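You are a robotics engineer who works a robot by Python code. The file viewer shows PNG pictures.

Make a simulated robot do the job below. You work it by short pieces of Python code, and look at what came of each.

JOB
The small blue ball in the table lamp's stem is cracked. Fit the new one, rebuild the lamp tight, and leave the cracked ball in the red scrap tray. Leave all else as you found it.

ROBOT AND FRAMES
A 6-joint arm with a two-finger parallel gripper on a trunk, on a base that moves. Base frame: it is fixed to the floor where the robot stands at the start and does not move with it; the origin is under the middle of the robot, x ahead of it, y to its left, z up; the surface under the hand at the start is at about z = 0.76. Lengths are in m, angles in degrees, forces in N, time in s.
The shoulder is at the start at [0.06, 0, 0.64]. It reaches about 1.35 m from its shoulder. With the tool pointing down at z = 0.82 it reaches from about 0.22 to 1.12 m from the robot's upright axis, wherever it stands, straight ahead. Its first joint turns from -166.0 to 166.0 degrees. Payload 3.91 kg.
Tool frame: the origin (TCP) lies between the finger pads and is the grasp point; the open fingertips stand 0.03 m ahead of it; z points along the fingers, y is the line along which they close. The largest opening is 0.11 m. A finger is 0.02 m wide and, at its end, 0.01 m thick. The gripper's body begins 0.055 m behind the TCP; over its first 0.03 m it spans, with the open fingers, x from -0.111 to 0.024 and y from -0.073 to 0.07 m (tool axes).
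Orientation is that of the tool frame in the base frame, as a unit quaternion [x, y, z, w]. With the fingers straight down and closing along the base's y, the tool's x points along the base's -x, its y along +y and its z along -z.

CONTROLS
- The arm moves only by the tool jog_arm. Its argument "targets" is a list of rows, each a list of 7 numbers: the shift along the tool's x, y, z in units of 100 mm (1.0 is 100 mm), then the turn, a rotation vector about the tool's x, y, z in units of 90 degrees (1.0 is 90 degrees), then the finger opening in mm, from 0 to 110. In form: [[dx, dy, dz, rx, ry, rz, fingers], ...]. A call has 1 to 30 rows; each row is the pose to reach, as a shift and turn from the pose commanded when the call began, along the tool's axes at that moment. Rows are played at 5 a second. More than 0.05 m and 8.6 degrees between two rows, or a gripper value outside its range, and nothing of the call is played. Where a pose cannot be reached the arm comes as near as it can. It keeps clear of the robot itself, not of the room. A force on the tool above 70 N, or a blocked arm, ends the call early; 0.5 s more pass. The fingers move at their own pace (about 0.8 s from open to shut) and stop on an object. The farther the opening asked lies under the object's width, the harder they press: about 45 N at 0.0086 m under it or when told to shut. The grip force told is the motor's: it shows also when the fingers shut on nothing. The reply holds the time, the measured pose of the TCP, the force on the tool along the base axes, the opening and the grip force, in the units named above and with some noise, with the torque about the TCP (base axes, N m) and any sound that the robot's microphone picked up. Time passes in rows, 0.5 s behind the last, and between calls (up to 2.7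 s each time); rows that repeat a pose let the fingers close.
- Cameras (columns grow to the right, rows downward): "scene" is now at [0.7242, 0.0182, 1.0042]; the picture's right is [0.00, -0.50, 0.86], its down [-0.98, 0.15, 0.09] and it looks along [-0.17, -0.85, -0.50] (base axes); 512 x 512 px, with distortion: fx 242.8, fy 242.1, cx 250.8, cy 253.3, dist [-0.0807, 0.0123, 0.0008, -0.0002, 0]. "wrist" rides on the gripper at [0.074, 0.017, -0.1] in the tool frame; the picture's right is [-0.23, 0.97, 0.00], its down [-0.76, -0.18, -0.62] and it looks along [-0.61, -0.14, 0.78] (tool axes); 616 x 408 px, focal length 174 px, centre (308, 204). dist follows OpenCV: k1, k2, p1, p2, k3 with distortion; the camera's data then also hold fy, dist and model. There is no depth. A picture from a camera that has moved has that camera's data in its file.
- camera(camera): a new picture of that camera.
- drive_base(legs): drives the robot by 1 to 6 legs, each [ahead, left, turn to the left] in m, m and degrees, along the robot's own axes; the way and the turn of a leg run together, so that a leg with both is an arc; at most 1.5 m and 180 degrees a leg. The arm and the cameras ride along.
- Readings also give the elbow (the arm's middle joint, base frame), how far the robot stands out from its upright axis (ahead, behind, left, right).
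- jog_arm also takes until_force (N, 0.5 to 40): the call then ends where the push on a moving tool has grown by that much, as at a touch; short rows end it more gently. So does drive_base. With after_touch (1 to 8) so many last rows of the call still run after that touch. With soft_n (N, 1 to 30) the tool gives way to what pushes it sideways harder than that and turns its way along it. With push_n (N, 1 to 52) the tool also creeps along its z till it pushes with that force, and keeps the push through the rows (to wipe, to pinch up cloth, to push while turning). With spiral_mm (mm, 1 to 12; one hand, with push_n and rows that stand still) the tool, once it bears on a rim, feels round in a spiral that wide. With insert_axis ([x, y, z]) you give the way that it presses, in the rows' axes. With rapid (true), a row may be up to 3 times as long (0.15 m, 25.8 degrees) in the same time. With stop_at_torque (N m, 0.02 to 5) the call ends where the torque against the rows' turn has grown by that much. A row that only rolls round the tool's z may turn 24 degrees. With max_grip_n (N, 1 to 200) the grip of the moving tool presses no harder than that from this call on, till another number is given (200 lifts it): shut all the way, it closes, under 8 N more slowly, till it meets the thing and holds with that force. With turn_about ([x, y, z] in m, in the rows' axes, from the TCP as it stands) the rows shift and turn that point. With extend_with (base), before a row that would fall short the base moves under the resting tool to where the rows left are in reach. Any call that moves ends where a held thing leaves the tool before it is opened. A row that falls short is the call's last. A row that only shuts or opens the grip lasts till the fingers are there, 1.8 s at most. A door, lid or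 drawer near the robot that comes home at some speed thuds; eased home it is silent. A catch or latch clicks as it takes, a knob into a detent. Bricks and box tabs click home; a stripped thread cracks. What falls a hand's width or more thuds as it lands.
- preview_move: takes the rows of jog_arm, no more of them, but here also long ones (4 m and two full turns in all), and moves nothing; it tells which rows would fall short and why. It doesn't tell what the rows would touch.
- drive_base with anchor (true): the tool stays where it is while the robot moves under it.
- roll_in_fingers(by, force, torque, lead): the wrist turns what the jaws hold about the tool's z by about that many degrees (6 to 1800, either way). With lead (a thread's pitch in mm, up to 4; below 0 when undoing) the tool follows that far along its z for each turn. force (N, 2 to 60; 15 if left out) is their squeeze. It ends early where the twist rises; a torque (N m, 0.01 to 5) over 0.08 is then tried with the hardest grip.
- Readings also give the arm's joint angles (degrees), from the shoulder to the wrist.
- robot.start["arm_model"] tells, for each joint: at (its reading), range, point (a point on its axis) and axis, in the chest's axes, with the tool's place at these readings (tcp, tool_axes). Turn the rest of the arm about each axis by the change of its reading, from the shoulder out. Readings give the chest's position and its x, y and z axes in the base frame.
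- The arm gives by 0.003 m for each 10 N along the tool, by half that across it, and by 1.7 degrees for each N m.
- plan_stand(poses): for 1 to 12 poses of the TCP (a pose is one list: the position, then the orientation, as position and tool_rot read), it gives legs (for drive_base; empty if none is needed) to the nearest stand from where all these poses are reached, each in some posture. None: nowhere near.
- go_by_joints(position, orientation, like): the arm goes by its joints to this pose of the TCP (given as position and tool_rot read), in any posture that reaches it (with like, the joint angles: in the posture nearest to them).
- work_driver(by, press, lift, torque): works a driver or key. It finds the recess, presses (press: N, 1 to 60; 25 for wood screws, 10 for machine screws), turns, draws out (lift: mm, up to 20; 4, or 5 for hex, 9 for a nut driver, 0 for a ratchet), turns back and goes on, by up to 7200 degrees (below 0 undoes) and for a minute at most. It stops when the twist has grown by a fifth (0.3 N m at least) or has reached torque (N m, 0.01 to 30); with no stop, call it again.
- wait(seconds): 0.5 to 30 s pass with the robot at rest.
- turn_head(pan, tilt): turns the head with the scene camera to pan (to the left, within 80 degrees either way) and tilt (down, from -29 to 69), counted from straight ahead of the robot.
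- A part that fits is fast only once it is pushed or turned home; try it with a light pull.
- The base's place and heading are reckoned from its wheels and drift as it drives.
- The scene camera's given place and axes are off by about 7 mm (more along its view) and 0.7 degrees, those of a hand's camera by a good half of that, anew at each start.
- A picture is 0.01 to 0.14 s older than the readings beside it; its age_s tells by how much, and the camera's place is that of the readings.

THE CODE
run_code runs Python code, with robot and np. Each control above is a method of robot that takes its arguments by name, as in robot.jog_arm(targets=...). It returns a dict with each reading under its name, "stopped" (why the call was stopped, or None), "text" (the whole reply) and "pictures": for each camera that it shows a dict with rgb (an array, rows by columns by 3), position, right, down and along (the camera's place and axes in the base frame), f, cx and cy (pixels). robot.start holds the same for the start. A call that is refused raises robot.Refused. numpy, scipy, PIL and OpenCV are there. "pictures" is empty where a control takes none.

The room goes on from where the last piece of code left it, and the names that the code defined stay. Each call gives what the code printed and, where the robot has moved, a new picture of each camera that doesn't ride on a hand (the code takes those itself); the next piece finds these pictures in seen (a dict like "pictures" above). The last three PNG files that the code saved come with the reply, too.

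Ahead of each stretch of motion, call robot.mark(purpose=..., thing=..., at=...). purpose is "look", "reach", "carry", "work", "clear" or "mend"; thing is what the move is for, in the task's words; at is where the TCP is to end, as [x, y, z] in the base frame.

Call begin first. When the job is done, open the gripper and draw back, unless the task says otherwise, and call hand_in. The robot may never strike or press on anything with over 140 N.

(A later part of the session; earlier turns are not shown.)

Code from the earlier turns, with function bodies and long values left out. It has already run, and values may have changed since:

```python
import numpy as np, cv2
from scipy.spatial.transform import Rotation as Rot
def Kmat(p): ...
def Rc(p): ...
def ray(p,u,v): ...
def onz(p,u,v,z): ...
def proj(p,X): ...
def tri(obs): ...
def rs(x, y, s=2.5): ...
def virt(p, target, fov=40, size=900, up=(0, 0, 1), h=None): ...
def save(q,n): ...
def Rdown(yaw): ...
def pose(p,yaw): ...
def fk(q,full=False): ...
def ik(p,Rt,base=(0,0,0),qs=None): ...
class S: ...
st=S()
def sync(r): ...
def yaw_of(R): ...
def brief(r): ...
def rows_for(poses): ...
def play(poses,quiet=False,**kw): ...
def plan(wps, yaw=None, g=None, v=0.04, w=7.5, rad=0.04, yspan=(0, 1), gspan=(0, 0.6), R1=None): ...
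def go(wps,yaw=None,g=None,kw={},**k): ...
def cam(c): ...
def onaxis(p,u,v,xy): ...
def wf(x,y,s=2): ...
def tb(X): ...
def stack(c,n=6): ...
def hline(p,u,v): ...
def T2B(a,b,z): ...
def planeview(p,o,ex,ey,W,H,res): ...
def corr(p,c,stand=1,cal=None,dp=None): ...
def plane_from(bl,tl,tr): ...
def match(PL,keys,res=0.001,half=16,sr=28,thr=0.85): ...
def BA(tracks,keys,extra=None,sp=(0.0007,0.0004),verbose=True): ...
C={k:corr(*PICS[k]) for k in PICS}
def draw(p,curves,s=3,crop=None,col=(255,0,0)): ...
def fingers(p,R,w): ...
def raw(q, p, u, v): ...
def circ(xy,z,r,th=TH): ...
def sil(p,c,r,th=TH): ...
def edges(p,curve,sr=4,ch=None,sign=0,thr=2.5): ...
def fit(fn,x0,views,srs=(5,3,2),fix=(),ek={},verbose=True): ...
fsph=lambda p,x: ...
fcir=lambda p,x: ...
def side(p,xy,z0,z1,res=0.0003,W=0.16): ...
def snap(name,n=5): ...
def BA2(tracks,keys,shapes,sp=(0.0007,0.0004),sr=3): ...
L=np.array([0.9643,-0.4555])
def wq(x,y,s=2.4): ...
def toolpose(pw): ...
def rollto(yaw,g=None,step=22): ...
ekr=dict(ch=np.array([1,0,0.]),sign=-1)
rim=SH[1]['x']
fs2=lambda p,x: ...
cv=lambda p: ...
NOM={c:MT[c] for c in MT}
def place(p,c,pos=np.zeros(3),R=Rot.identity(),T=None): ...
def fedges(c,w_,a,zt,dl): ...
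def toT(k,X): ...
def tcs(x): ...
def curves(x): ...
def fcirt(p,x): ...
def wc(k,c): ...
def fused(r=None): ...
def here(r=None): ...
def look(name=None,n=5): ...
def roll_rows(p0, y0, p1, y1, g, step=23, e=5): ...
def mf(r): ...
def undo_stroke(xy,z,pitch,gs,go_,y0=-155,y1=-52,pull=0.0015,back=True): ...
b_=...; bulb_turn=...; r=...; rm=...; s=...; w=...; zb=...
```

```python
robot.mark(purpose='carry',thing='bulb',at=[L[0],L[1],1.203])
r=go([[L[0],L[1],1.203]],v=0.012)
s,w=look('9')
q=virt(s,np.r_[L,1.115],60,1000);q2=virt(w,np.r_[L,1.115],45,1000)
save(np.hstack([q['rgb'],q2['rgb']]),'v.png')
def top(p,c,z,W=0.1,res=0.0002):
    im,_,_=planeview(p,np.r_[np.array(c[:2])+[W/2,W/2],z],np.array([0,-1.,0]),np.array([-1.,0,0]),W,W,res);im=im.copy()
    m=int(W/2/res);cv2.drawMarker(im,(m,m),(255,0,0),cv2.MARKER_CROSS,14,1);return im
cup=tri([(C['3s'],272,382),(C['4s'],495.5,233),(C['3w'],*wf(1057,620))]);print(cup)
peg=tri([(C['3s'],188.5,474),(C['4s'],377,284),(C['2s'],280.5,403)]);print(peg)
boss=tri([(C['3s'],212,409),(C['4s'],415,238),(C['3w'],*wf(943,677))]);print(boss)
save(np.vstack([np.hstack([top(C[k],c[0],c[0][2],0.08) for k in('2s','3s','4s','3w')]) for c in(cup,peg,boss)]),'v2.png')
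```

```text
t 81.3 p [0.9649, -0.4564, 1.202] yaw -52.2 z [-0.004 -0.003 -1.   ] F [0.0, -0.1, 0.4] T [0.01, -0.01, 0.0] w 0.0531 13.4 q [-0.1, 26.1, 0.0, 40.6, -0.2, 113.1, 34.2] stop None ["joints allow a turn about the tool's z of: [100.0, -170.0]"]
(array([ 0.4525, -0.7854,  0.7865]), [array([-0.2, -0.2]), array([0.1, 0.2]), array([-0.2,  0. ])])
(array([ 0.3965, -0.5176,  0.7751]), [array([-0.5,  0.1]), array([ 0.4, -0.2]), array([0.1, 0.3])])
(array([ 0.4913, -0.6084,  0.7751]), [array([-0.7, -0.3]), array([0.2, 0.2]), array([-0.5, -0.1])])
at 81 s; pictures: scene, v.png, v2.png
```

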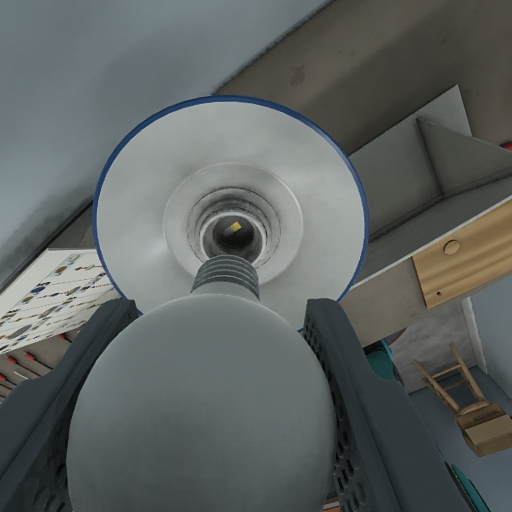

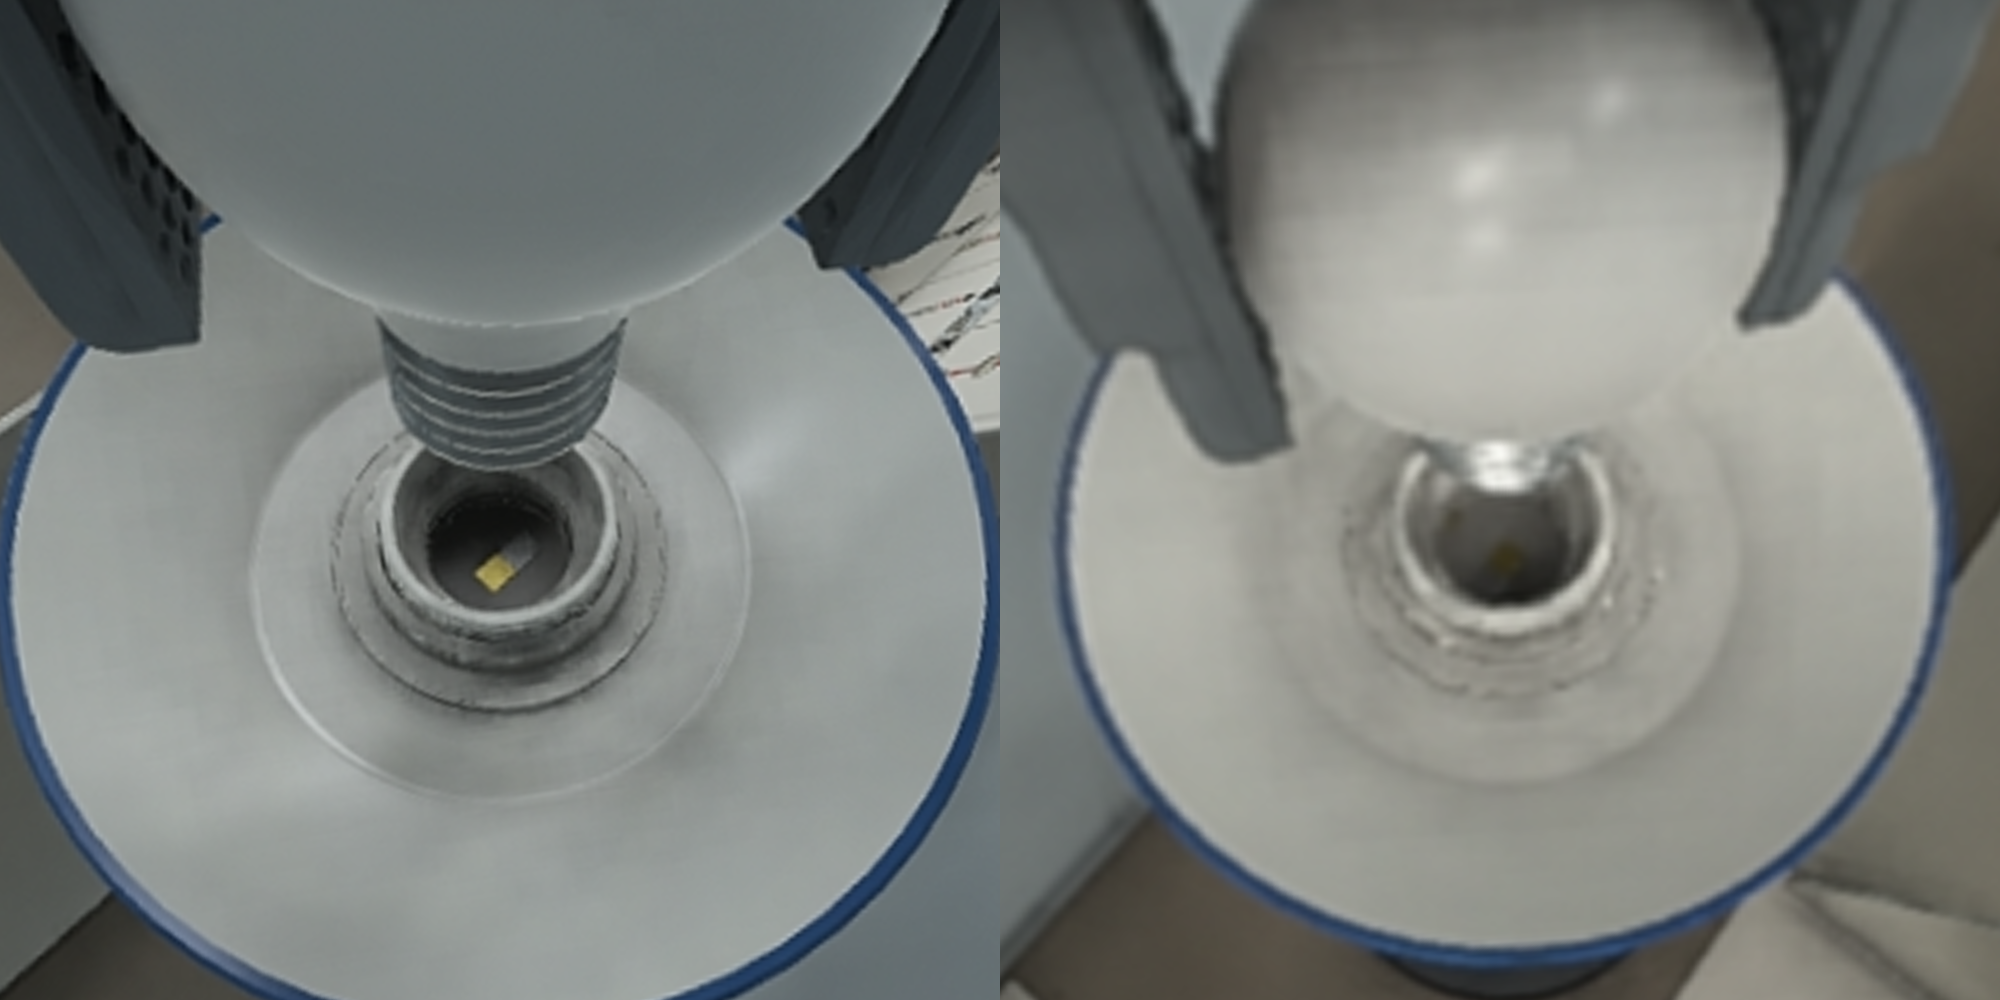

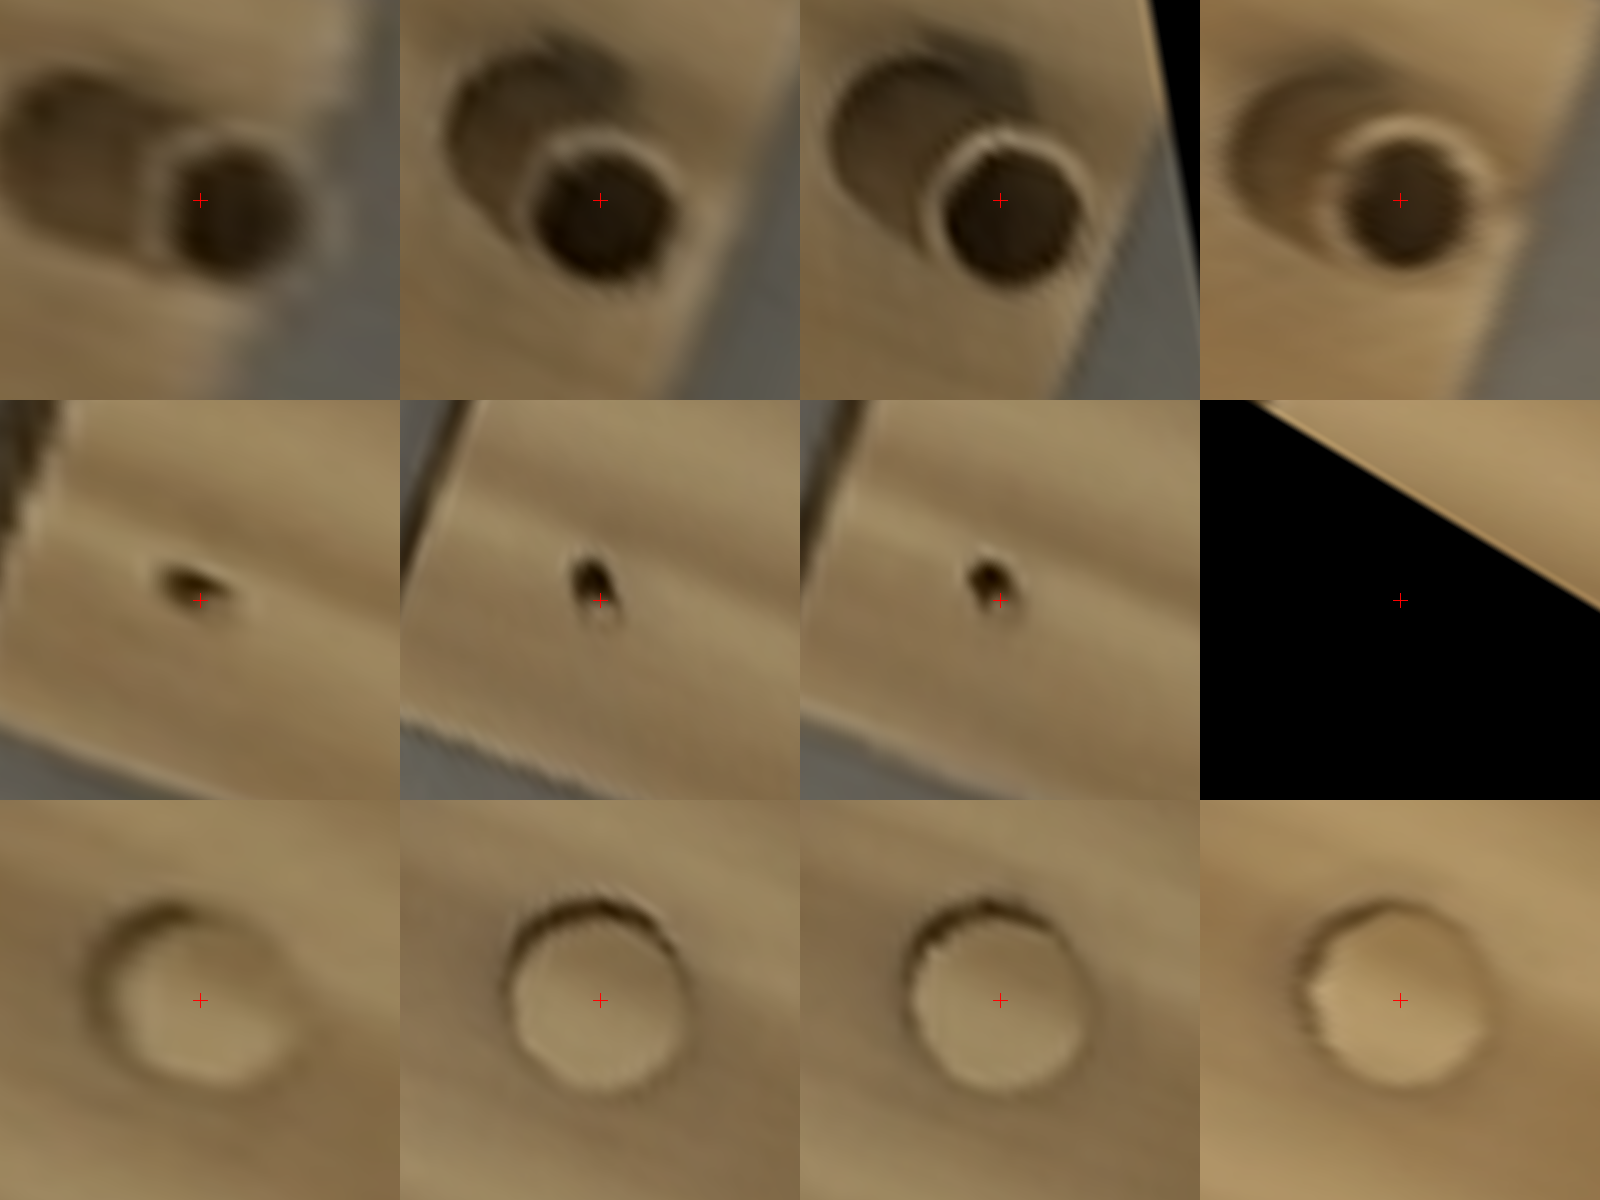

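```python
rm=fit(fcirt,np.r_[rim,0,0],[s,w],fix=(3,),ek=ekr);ax=rm[:2]
b_=fit(fsph,[*L,1.202,0.0275],[s,w],fix=(3,));print(s['tool'][0])
def ontan(p,u,v,xy):  # silhouette side point -> height, radius
    return onaxis(p,u,v,np.array(xy))
def onrad(p,u,v,xy,rad,near=True):
    r_=ray(p,u,v);o=p['position'];a=r_[:2]@r_[:2];d=o[:2]-xy;b=2*d@r_[:2];c=d@d-rad**2
    t=(-b+(-1 if near else 1)*np.sqrt(b*b-4*a*c))/(2*a);return round(o[2]+t*r_[2],4)
print('bulb last thread',onrad(q,500,468,b_[:2],0.013),'thread top',onrad(q,500,371,b_[:2],0.013))
cupx=fit(fcir,[0.451,-0.786,0.79,0.014],[C['2s'],C['3s'],C['4s'],C['3w']],srs=(3,2,2),ek=dict(ch=np.array([1,0,0.]),sign=1))
sh_in=fit(fcir,[*ax,1.111,0.0162],[s,w],srs=(2.5,2),ek=dict(ch=np.array([1,0,0.]),sign=1))
fl=fit(fcir,[*ax,1.098,0.027],[s,w],srs=(2.5,2))
bt=fit(fcir,[*ax,1.096,0.042],[s,w],srs=(3,2))
qq=virt(s,np.r_[L,1.105],26,1200)
save(draw(qq,[circ(sh_in[:2],*sh_in[2:]),circ(fl[:2],*fl[2:])],1),'v.png')
```

```text
[ 0.9635 -0.4549  1.1214  0.0687 -0.01   -0.0121] n [52, 60] med px 0.18
[ 0.9644 -0.4553  1.2021  0.0275] n [51, 73] med px 0.22
[ 0.9644 -0.4553  1.2014]
bulb last thread 1.149 thread top 1.1675
[ 0.4545 -0.7807  0.7934  0.0129] n [73, 73, 73, 73] med px 0.20
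[ 0.9638 -0.4551  1.1099  0.0167] n [67, 69] med px 0.21
[ 0.9634 -0.4545  1.0962  0.0283] n [73, 72] med px 0.54
[ 0.9639 -0.4555  1.0946  0.0422] n [68, 52] med px 0.33
at 81 s; pictures: v.png
```

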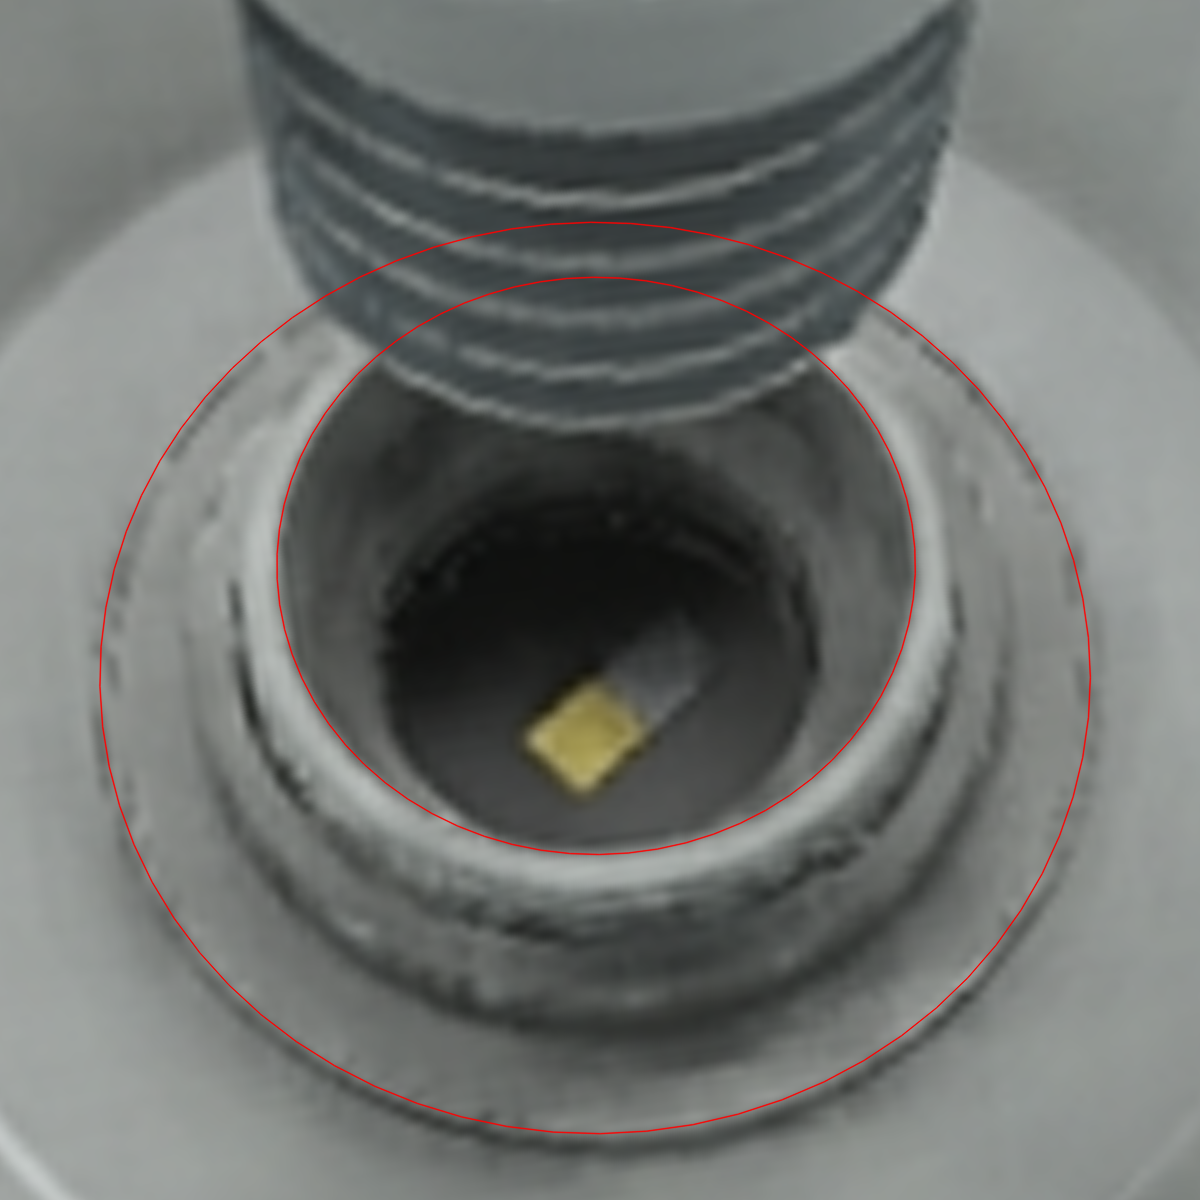

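```python
print('ring top',onrad(qq,590,935,sh_in[:2],0.019),'shell outer top',onrad(qq,590,900,sh_in[:2],0.0187),'collar',[onrad(qq,590,1000,sh_in[:2],r_) for r_ in(0.022,0.0225,0.023)],onrad(qq,590,1035,sh_in[:2],0.0225),ontan(qq,1010,670,sh_in[:2]),ontan(qq,185,660,sh_in[:2]),ontan(qq,243,590,sh_in[:2]))
CUP=cupx[:2].copy()
robot.mark(purpose='carry',thing='bulb',at=[CUP[0],CUP[1],0.832])
here();
pl=plan([T2B(0.47,-0.25,1.19),T2B(0.26,-0.55,1.08),np.r_[CUP,0.95],np.r_[CUP,0.872]],yaw=-60,v=0.045,rad=[0.1,0.1,0.05])
print(len(pl),robot.preview_move(targets=rows_for(pl))['text'])
r=play(pl)
s,w=look('10')
ekd=dict(ch=np.array([1,0,0.]),sign=1)
c_=fit(fcir,[*CUP,0.793,0.0135],[s,w],srs=(6,3,2),ek=ekd);b_=fit(fsph,[*s['tool'][0],0.0275],[s,w],fix=(3,));print(s['tool'][0])
def duo(s,w,X,fov=(50,36),curves=[],size=900):
    return np.hstack([draw(virt(p,X,f,size),curves,1) for p,f in zip((s,w),fov)])
save(duo(s,w,np.r_[CUP,0.8],curves=[circ(c_[:2],*c_[2:]),circ(b_[:2],b_[2]-0.053,0.013)]),'v.png')
```

```text
ring top 1.1038 shell outer top 1.1087 collar [np.float64(1.1022), np.float64(1.104), np.float64(1.1058)] 1.0972 (np.float64(1.1137), np.float64(0.0222)) (np.float64(1.1146), np.float64(-0.0219)) (np.float64(1.1173), np.float64(-0.0181))
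20 every row is in reach
t 86.4 p [0.456, -0.7833, 0.87] yaw -59.6 z [ 0.005  0.004 -1.   ] F [0.1, -0.2, -0.4] T [0.03, -0.03, -0.02] w 0.0531 13.2 q [48.9, 4.4, 0.0, 106.1, 0.5, 69.3, -7.7] stop None ["joints allow a turn about the tool's z of: [180.0, -160.0]"]
[ 0.4535 -0.7818  0.7924  0.0137] n [52, 71] med px 0.27
[ 0.4557 -0.7832  0.8718  0.0275] n [51, 73] med px 0.22
[ 0.4556 -0.7832  0.871 ]
at 86 s; pictures: scene, v.png
```

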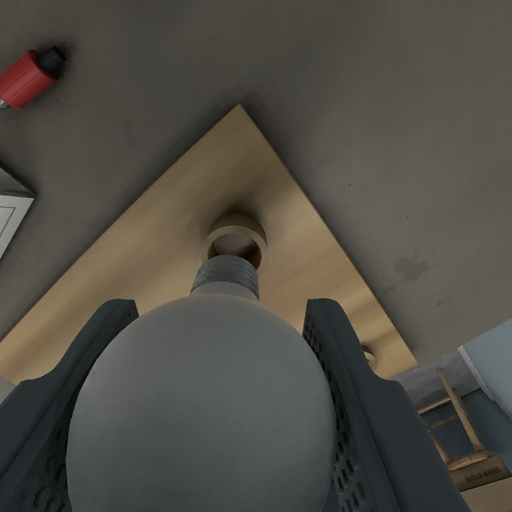

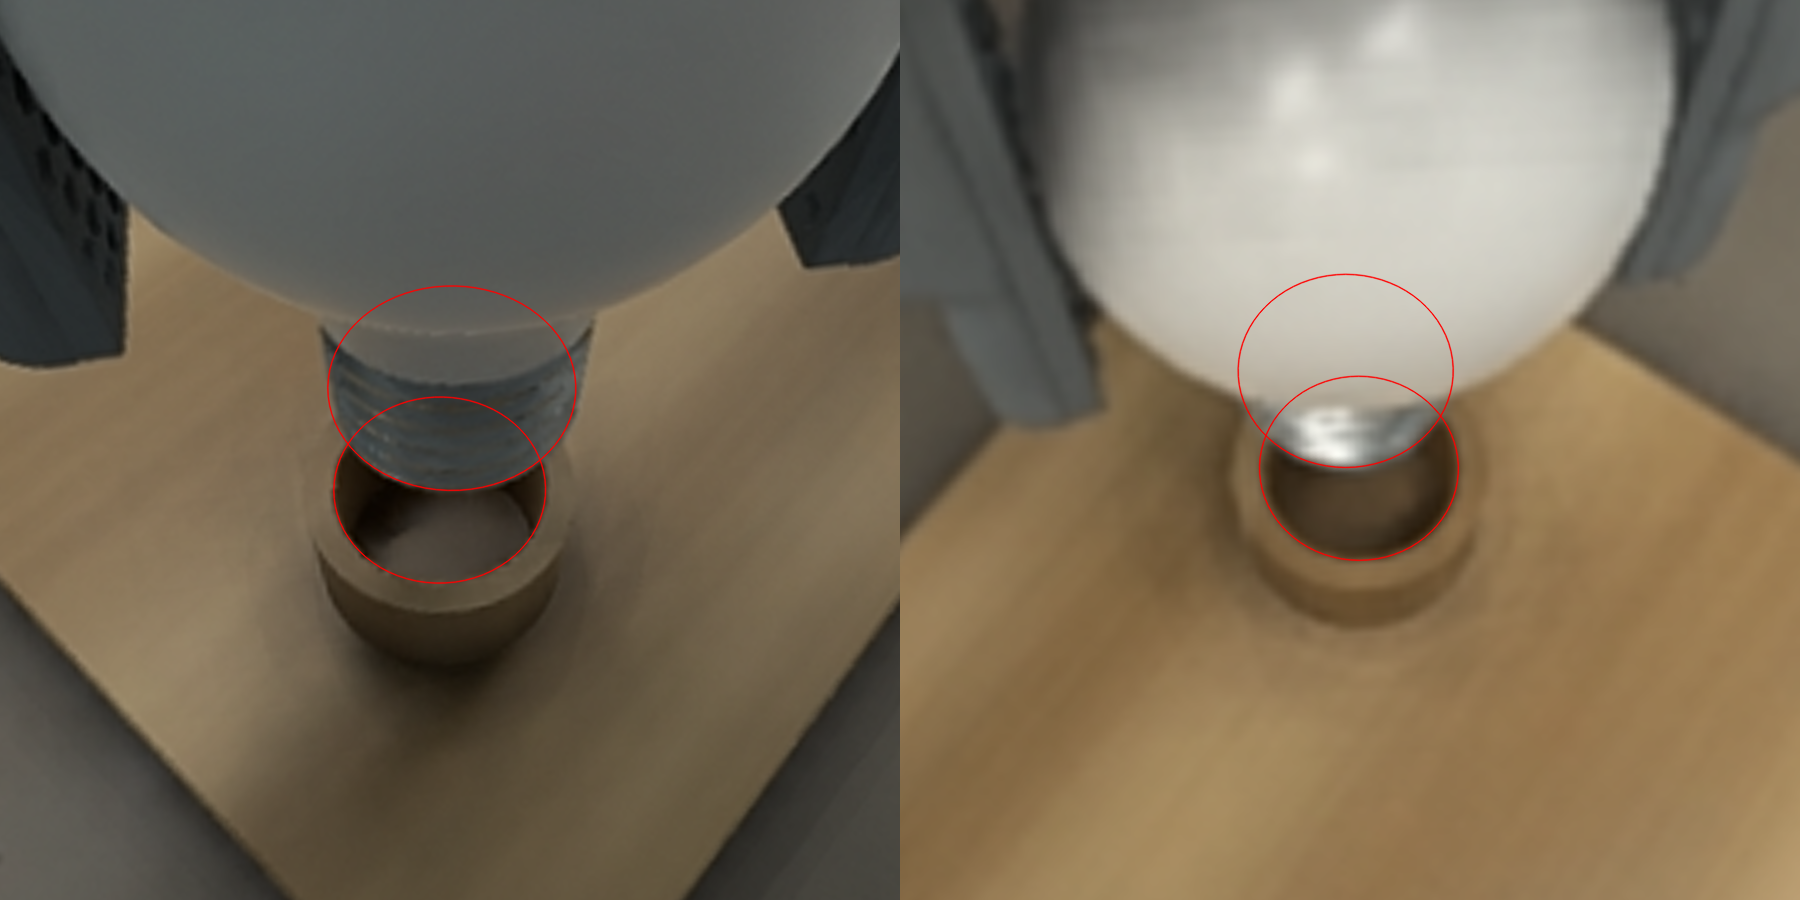

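```python
here();CUP=c_[:2].copy();d=CUP-b_[:2];xy=st.p[:2]+d
rows=[(np.r_[xy,z],st.R,st.g) for z in np.r_[0.868,0.862,0.856,np.arange(0.852,0.8255,-0.003)]]
r=play(rows,until_force=3)
s,w=look('11');b_=fit(fsph,[*s['tool'][0],0.0275],[s,w],fix=(3,));print(s['tool'][0])
save(duo(s,w,np.r_[CUP,0.8],curves=[circ(c_[:2],*c_[2:])]),'v.png')
```

```text
t 88.6 p [0.4551, -0.7812, 0.847] yaw -59.6 z [ 0.005  0.001 -1.   ] F [0.5, 0.2, -0.5] T [0.0, 0.0, 0.0] w 0.0531 13.2 q [48.9, 4.8, 0.0, 108.2, 0.5, 66.8, -7.7] stop stopped in row 8: the force on the tool changed by as much as was asked; the commanded pose now lies on the row's line, as far along as the tool got ["joints allow a turn about the tool's z of: [180.0, -160.0]", "stopped in row 8: the force on the tool changed by as much as was asked; the commanded pose now lies on the row's line, as far along as the tool got"]
[ 0.4548 -0.7809  0.848   0.0275] n [50, 73] med px 0.22
[ 0.4548 -0.7808  0.8471]
at 89 s; pictures: scene, v.png
```

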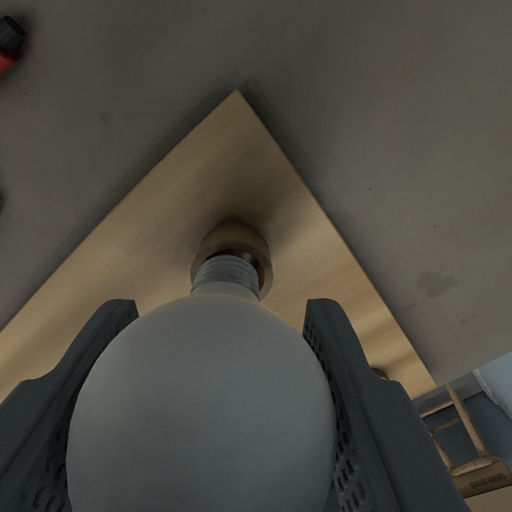

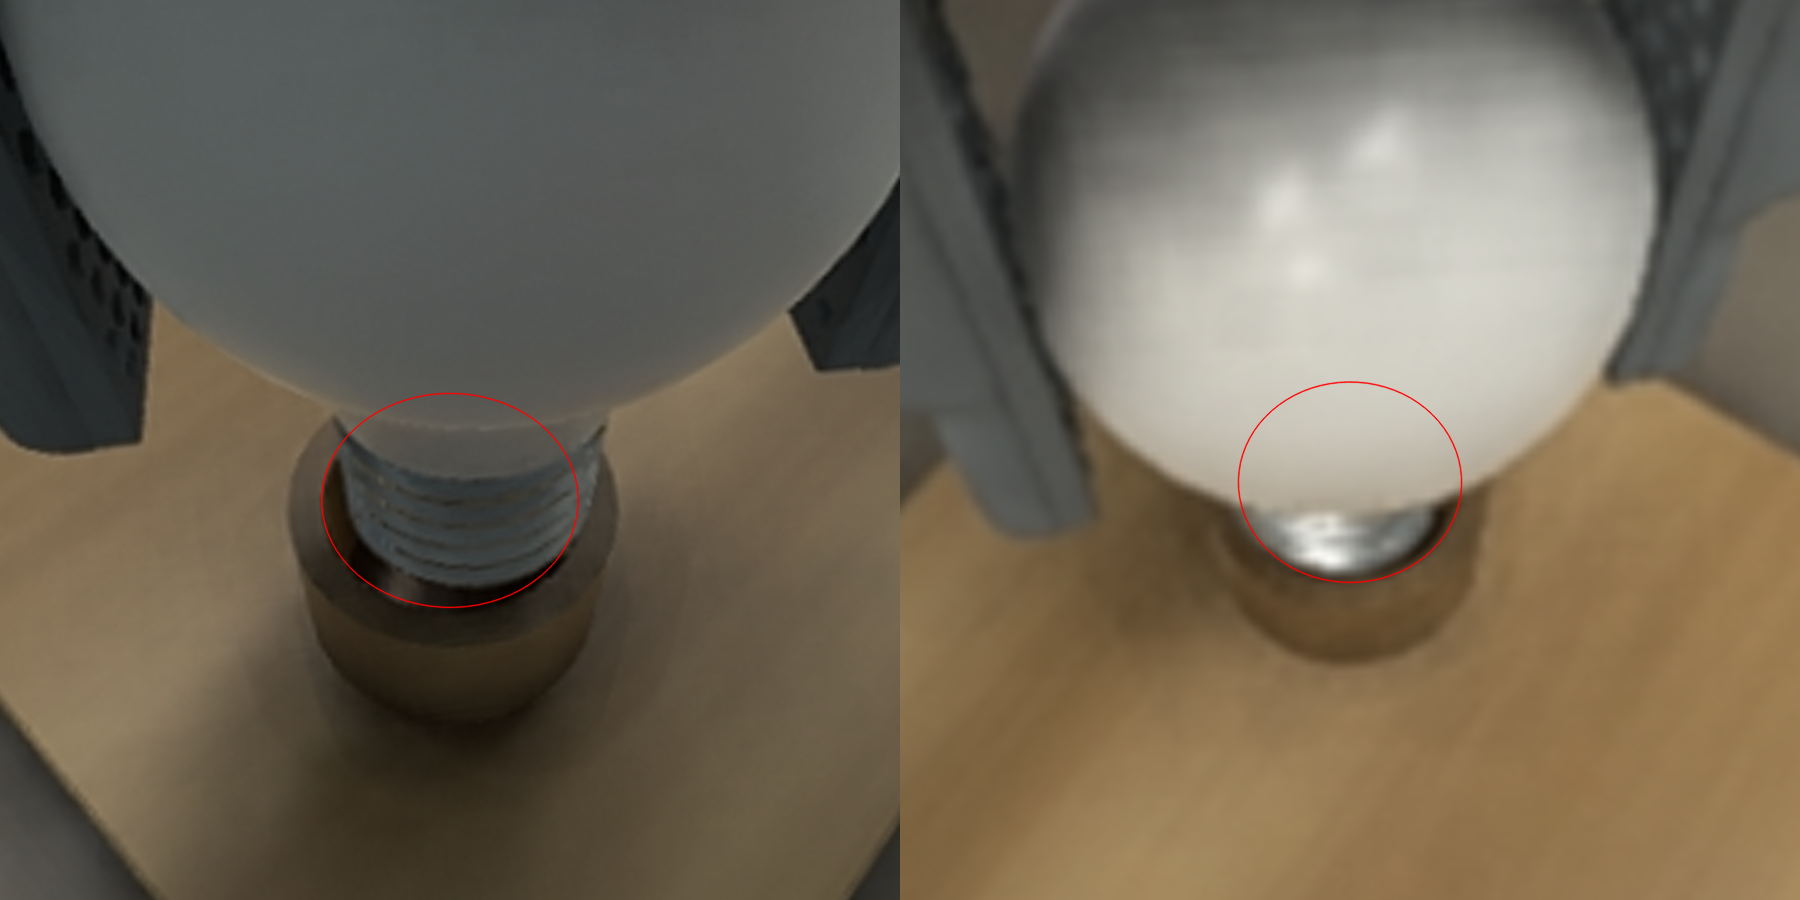

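```python
LOG=[]
c_=fit(fcir,[*CUP,0.7924,0.0137],[s,w],srs=(2,2),ek=ekd,fix=(2,3))
here();p0=st.p.copy();d=CUP-b_[:2]
r=play([(p0+np.r_[d,0.0005],st.R,st.g)]*2)
s,w=look('11');b_=fit(fsph,[*s['tool'][0],0.0275],[s,w],fix=(3,));print('asked',d,'got',s['tool'][0]-p0)
c_=fit(fcir,[*CUP,0.7924,0.0137],[s,w],srs=(2,2),ek=ekd,fix=(2,3))
save(duo(s,w,np.r_[CUP,0.8],fov=(30,22),curves=[circ(CUP,0.7924,0.0137),circ(b_[:2],b_[2]-0.053,0.013)]),'v.png')
```

```text
[ 0.4538 -0.7824  0.7924  0.0137] n [45, 23] med px 0.61
t 89.3 p [0.4521, -0.7801, 0.8475] yaw -59.6 z [ 0.005  0.004 -1.   ] F [-0.5, -0.5, -0.3] T [-0.01, 0.02, 0.0] w 0.0531 13.6 q [49.0, 4.8, 0.0, 108.2, 0.5, 66.9, -7.9] stop None ["joints allow a turn about the tool's z of: [180.0, -160.0]"]
[ 0.4534 -0.7807  0.849   0.0275] n [51, 73] med px 0.23
asked [-0.0013 -0.001 ] got [-0.0015  0.0001  0.001 ]
[ 0.4535 -0.7811  0.7924  0.0137] n [50, 30] med px 0.51
at 89 s; pictures: scene, v.png
```

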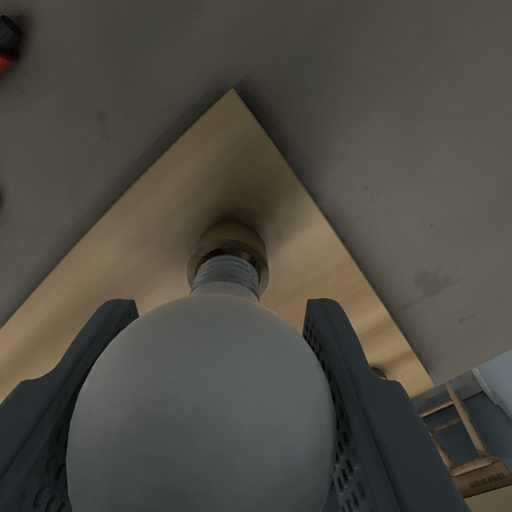

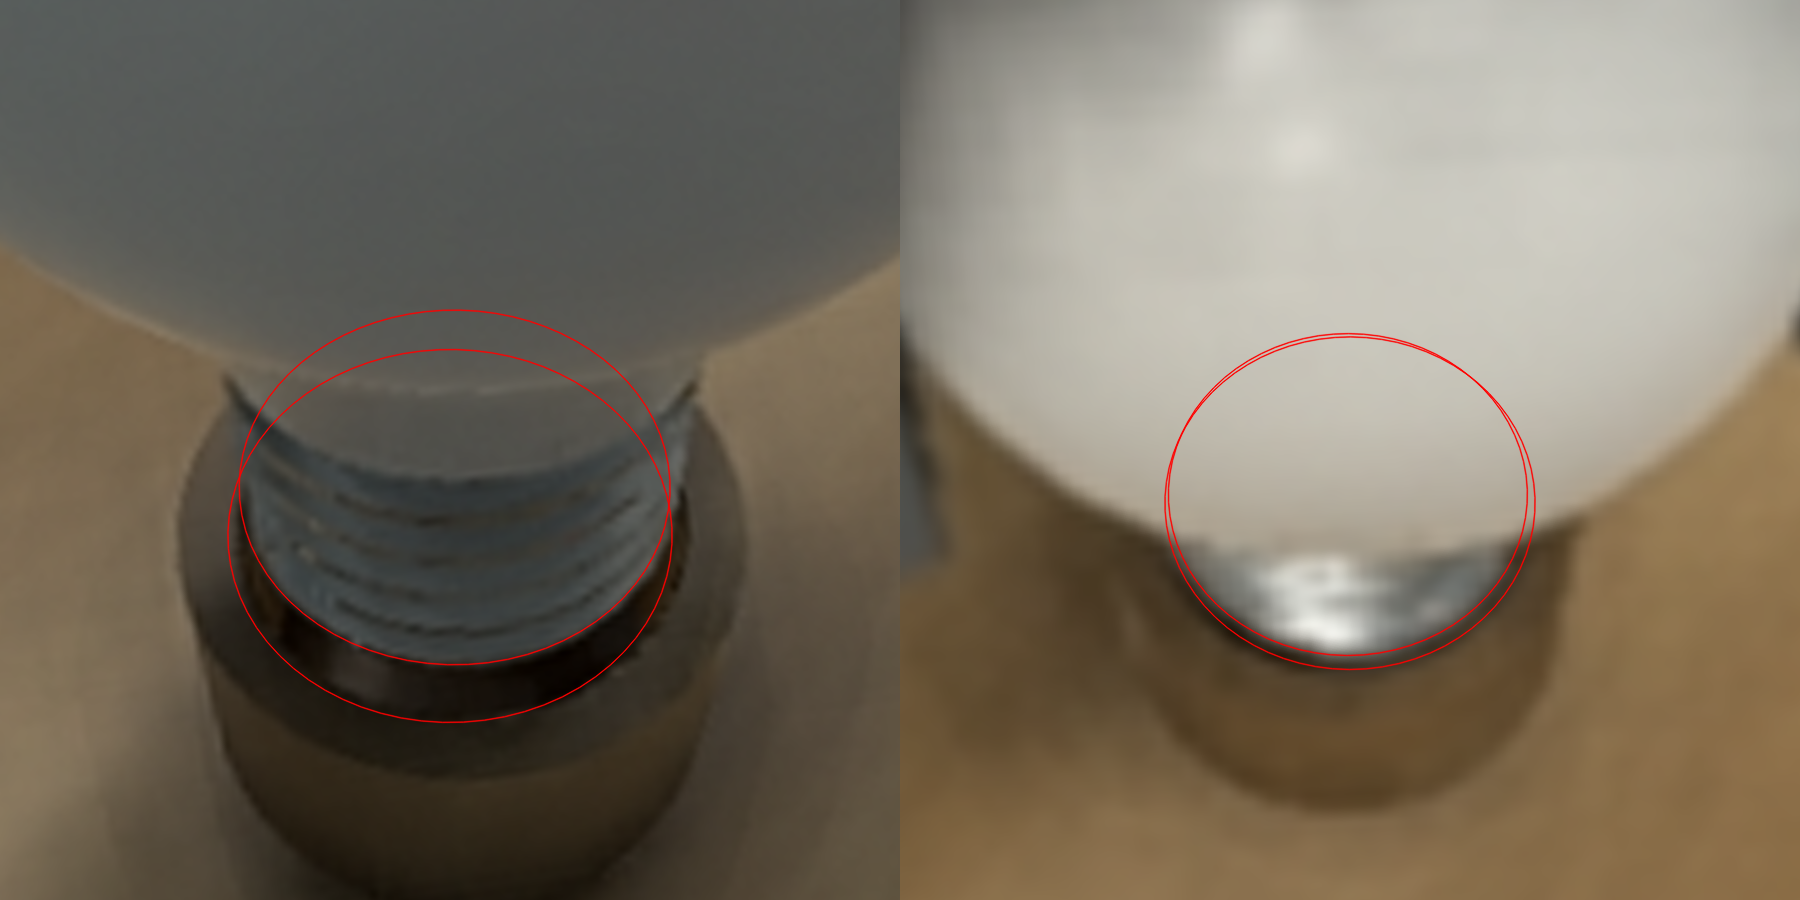

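```python
here();xy=st.p[:2]+(c_[:2]-b_[:2])*0.7
r=play([(np.r_[xy,z],st.R,st.g) for z in np.arange(st.p[2]-0.002,0.8245,-0.003)],until_force=3.5)
s,w=look('11');b_=fit(fsph,[*s['tool'][0],0.0275],[s,w],fix=(3,));print(s['tool'][0])
save(duo(s,w,np.r_[CUP,0.8],fov=(40,30)),'v.png')
```

```text
t 91.4 p [0.4537, -0.7811, 0.831] yaw -59.6 z [ 0.005  0.004 -1.   ] F [-0.6, -1.4, -0.9] T [-0.01, 0.02, -0.01] w 0.0531 12.9 q [49.0, 5.4, 0.0, 109.2, 0.5, 65.2, -7.9] stop stopped in row 8: the force on the tool changed by as much as was asked; the commanded pose now lies on the row's line, as far along as the tool got ["joints allow a turn about the tool's z of: [180.0, -160.0]", "stopped in row 8: the force on the tool changed by as much as was asked; the commanded pose now lies on the row's line, as far along as the tool got"]
[ 0.4535 -0.7813  0.8326  0.0275] n [51, 73] med px 0.25
[ 0.4534 -0.7812  0.8317]
at 91 s; pictures: scene, v.png
```

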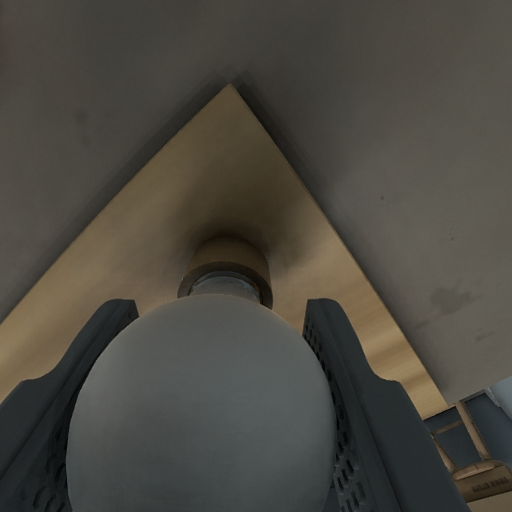

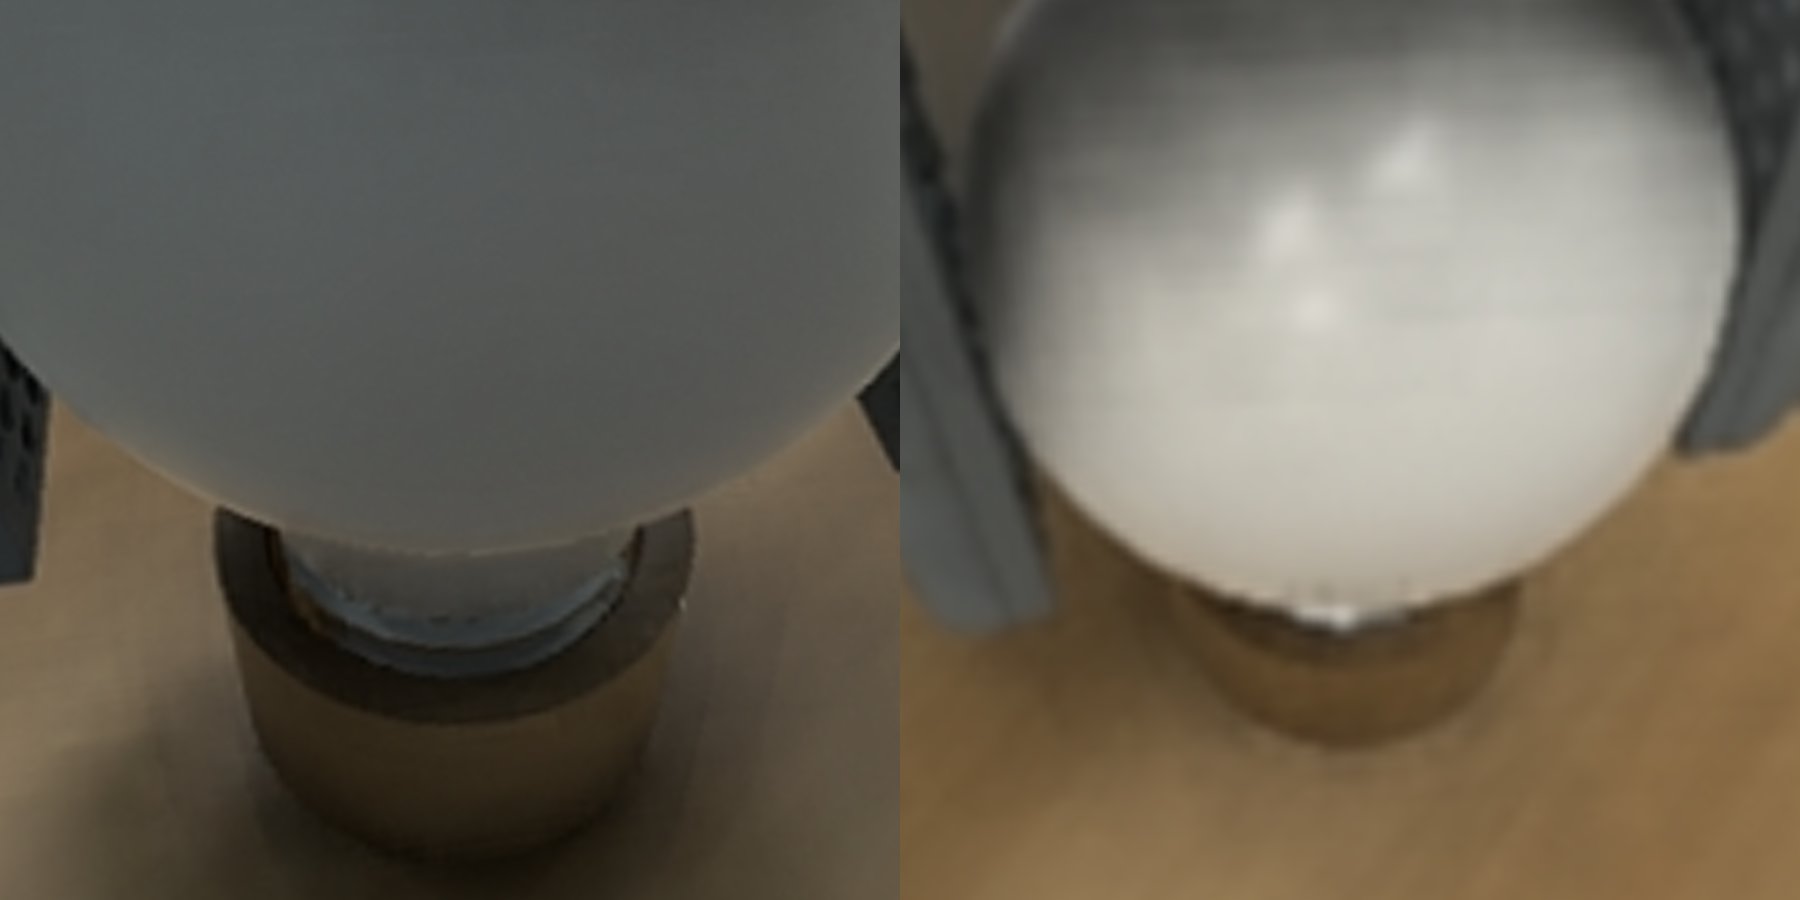

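```python
BULB_PARK=b_[:3].copy()
here();robot.mark(purpose='clear',thing='bulb',at=[*CUP,0.92])
pl=[(st.p.copy(),st.R,68)];r=play(pl,quiet=True)
s,w=look('12');b2=fit(fsph,[*s['tool'][0],0.0275],[s,w],fix=(3,));print(b2[:3]-s['tool'][0])
robot.mark(purpose='reach',thing='lamp socket',at=[*L,1.134])
pl=plan([np.r_[st.p[:2],0.97],T2B(0.27,-0.5,1.12),T2B(0.50,-0.22,1.185),np.r_[L,1.185],np.r_[L,1.15]],yaw=-168,g=50,v=0.045,rad=[0.05,0.1,0.08,0.02],yspan=(0.15,0.85),gspan=(0.3,0.7))
print(len(pl),robot.preview_move(targets=rows_for(pl))['text'])
```

```text
[ 0.4545 -0.7807  0.8322  0.0275] n [51, 73] med px 0.30
[0.0008 0.0006 0.0013]
23 would fall short: row 21 (row 21: the arm would meet the robot's body; short by 0.009 m and 0.0 degrees; another posture of the arm reaches the last pose; with extend_with the robot looks for a place from which the rows are in reach)
at 92 s; pictures: scene
```

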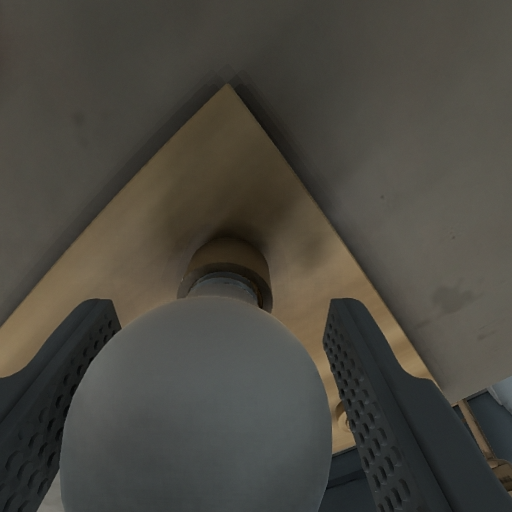

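```python
pl=plan([np.r_[st.p[:2],0.97],T2B(0.27,-0.5,1.12),T2B(0.48,-0.22,1.172),np.r_[L,1.172],np.r_[L,1.148]],yaw=-163,g=50,v=0.04,rad=[0.05,0.1,0.08,0.02],yspan=(0.15,0.9),gspan=(0.3,0.7))
t=robot.preview_move(targets=rows_for(pl))['text'];print(len(pl),t)
print(np.array([tb(p) for p,_,_ in pl])[8:])
assert t.startswith('every')
r=play(pl)
s,w=look('13')
rm=fit(fcirt,np.r_[rim,0,0],[s,w],fix=(3,),ek=ekr);print(s['tool'][0],s['tool'][1].apply([0,0,1]))
sh_in=fit(fcir,[*rm[:2],1.110,0.0167],[s,w],srs=(3,2),ek=ekd)
save(duo(s,w,np.r_[L,1.105],fov=(55,34),curves=[circ(sh_in[:2],*sh_in[2:]),circ(sh_in[:2],1.1038,0.019),circ(sh_in[:2],1.1038,0.0222)],size=1000),'v.png')
```

```text
23 every row is in reach
[[ 0.277 -0.496  1.103]
 [ 0.297 -0.466  1.12 ]
 [ 0.319 -0.435  1.132]
 [ 0.342 -0.403  1.138]
 [ 0.366 -0.371  1.144]
 [ 0.39  -0.34   1.15 ]
 [ 0.413 -0.308  1.156]
 [ 0.437 -0.277  1.161]
 [ 0.463 -0.247  1.166]
 [ 0.492 -0.22   1.17 ]
 [ 0.524 -0.197  1.172]
 [ 0.559 -0.177  1.172]
 [ 0.594 -0.157  1.172]
 [ 0.613 -0.147  1.161]
 [ 0.614 -0.146  1.148]]
t 98.1 p [0.9669, -0.4565, 1.1447] yaw -163.3 z [-0.001 -0.004 -1.   ] F [0.0, -1.4, -0.2] T [-0.02, 0.0, 0.0] w 0.0499 0.0 q [-0.1, 22.8, 0.0, 52.1, -0.3, 104.8, 145.2] stop None ["joints allow a turn about the tool's z of: [10.0, -300.0]"]
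[ 0.9639 -0.4546  1.1211  0.0687 -0.0068 -0.0109] n [57, 64] med px 0.20
[ 0.967  -0.4561  1.1448] [-0.0025 -0.005  -1.    ]
[ 0.9637 -0.4546  1.1093  0.0167] n [70, 70] med px 0.26
at 98 s; pictures: scene, v.png
```

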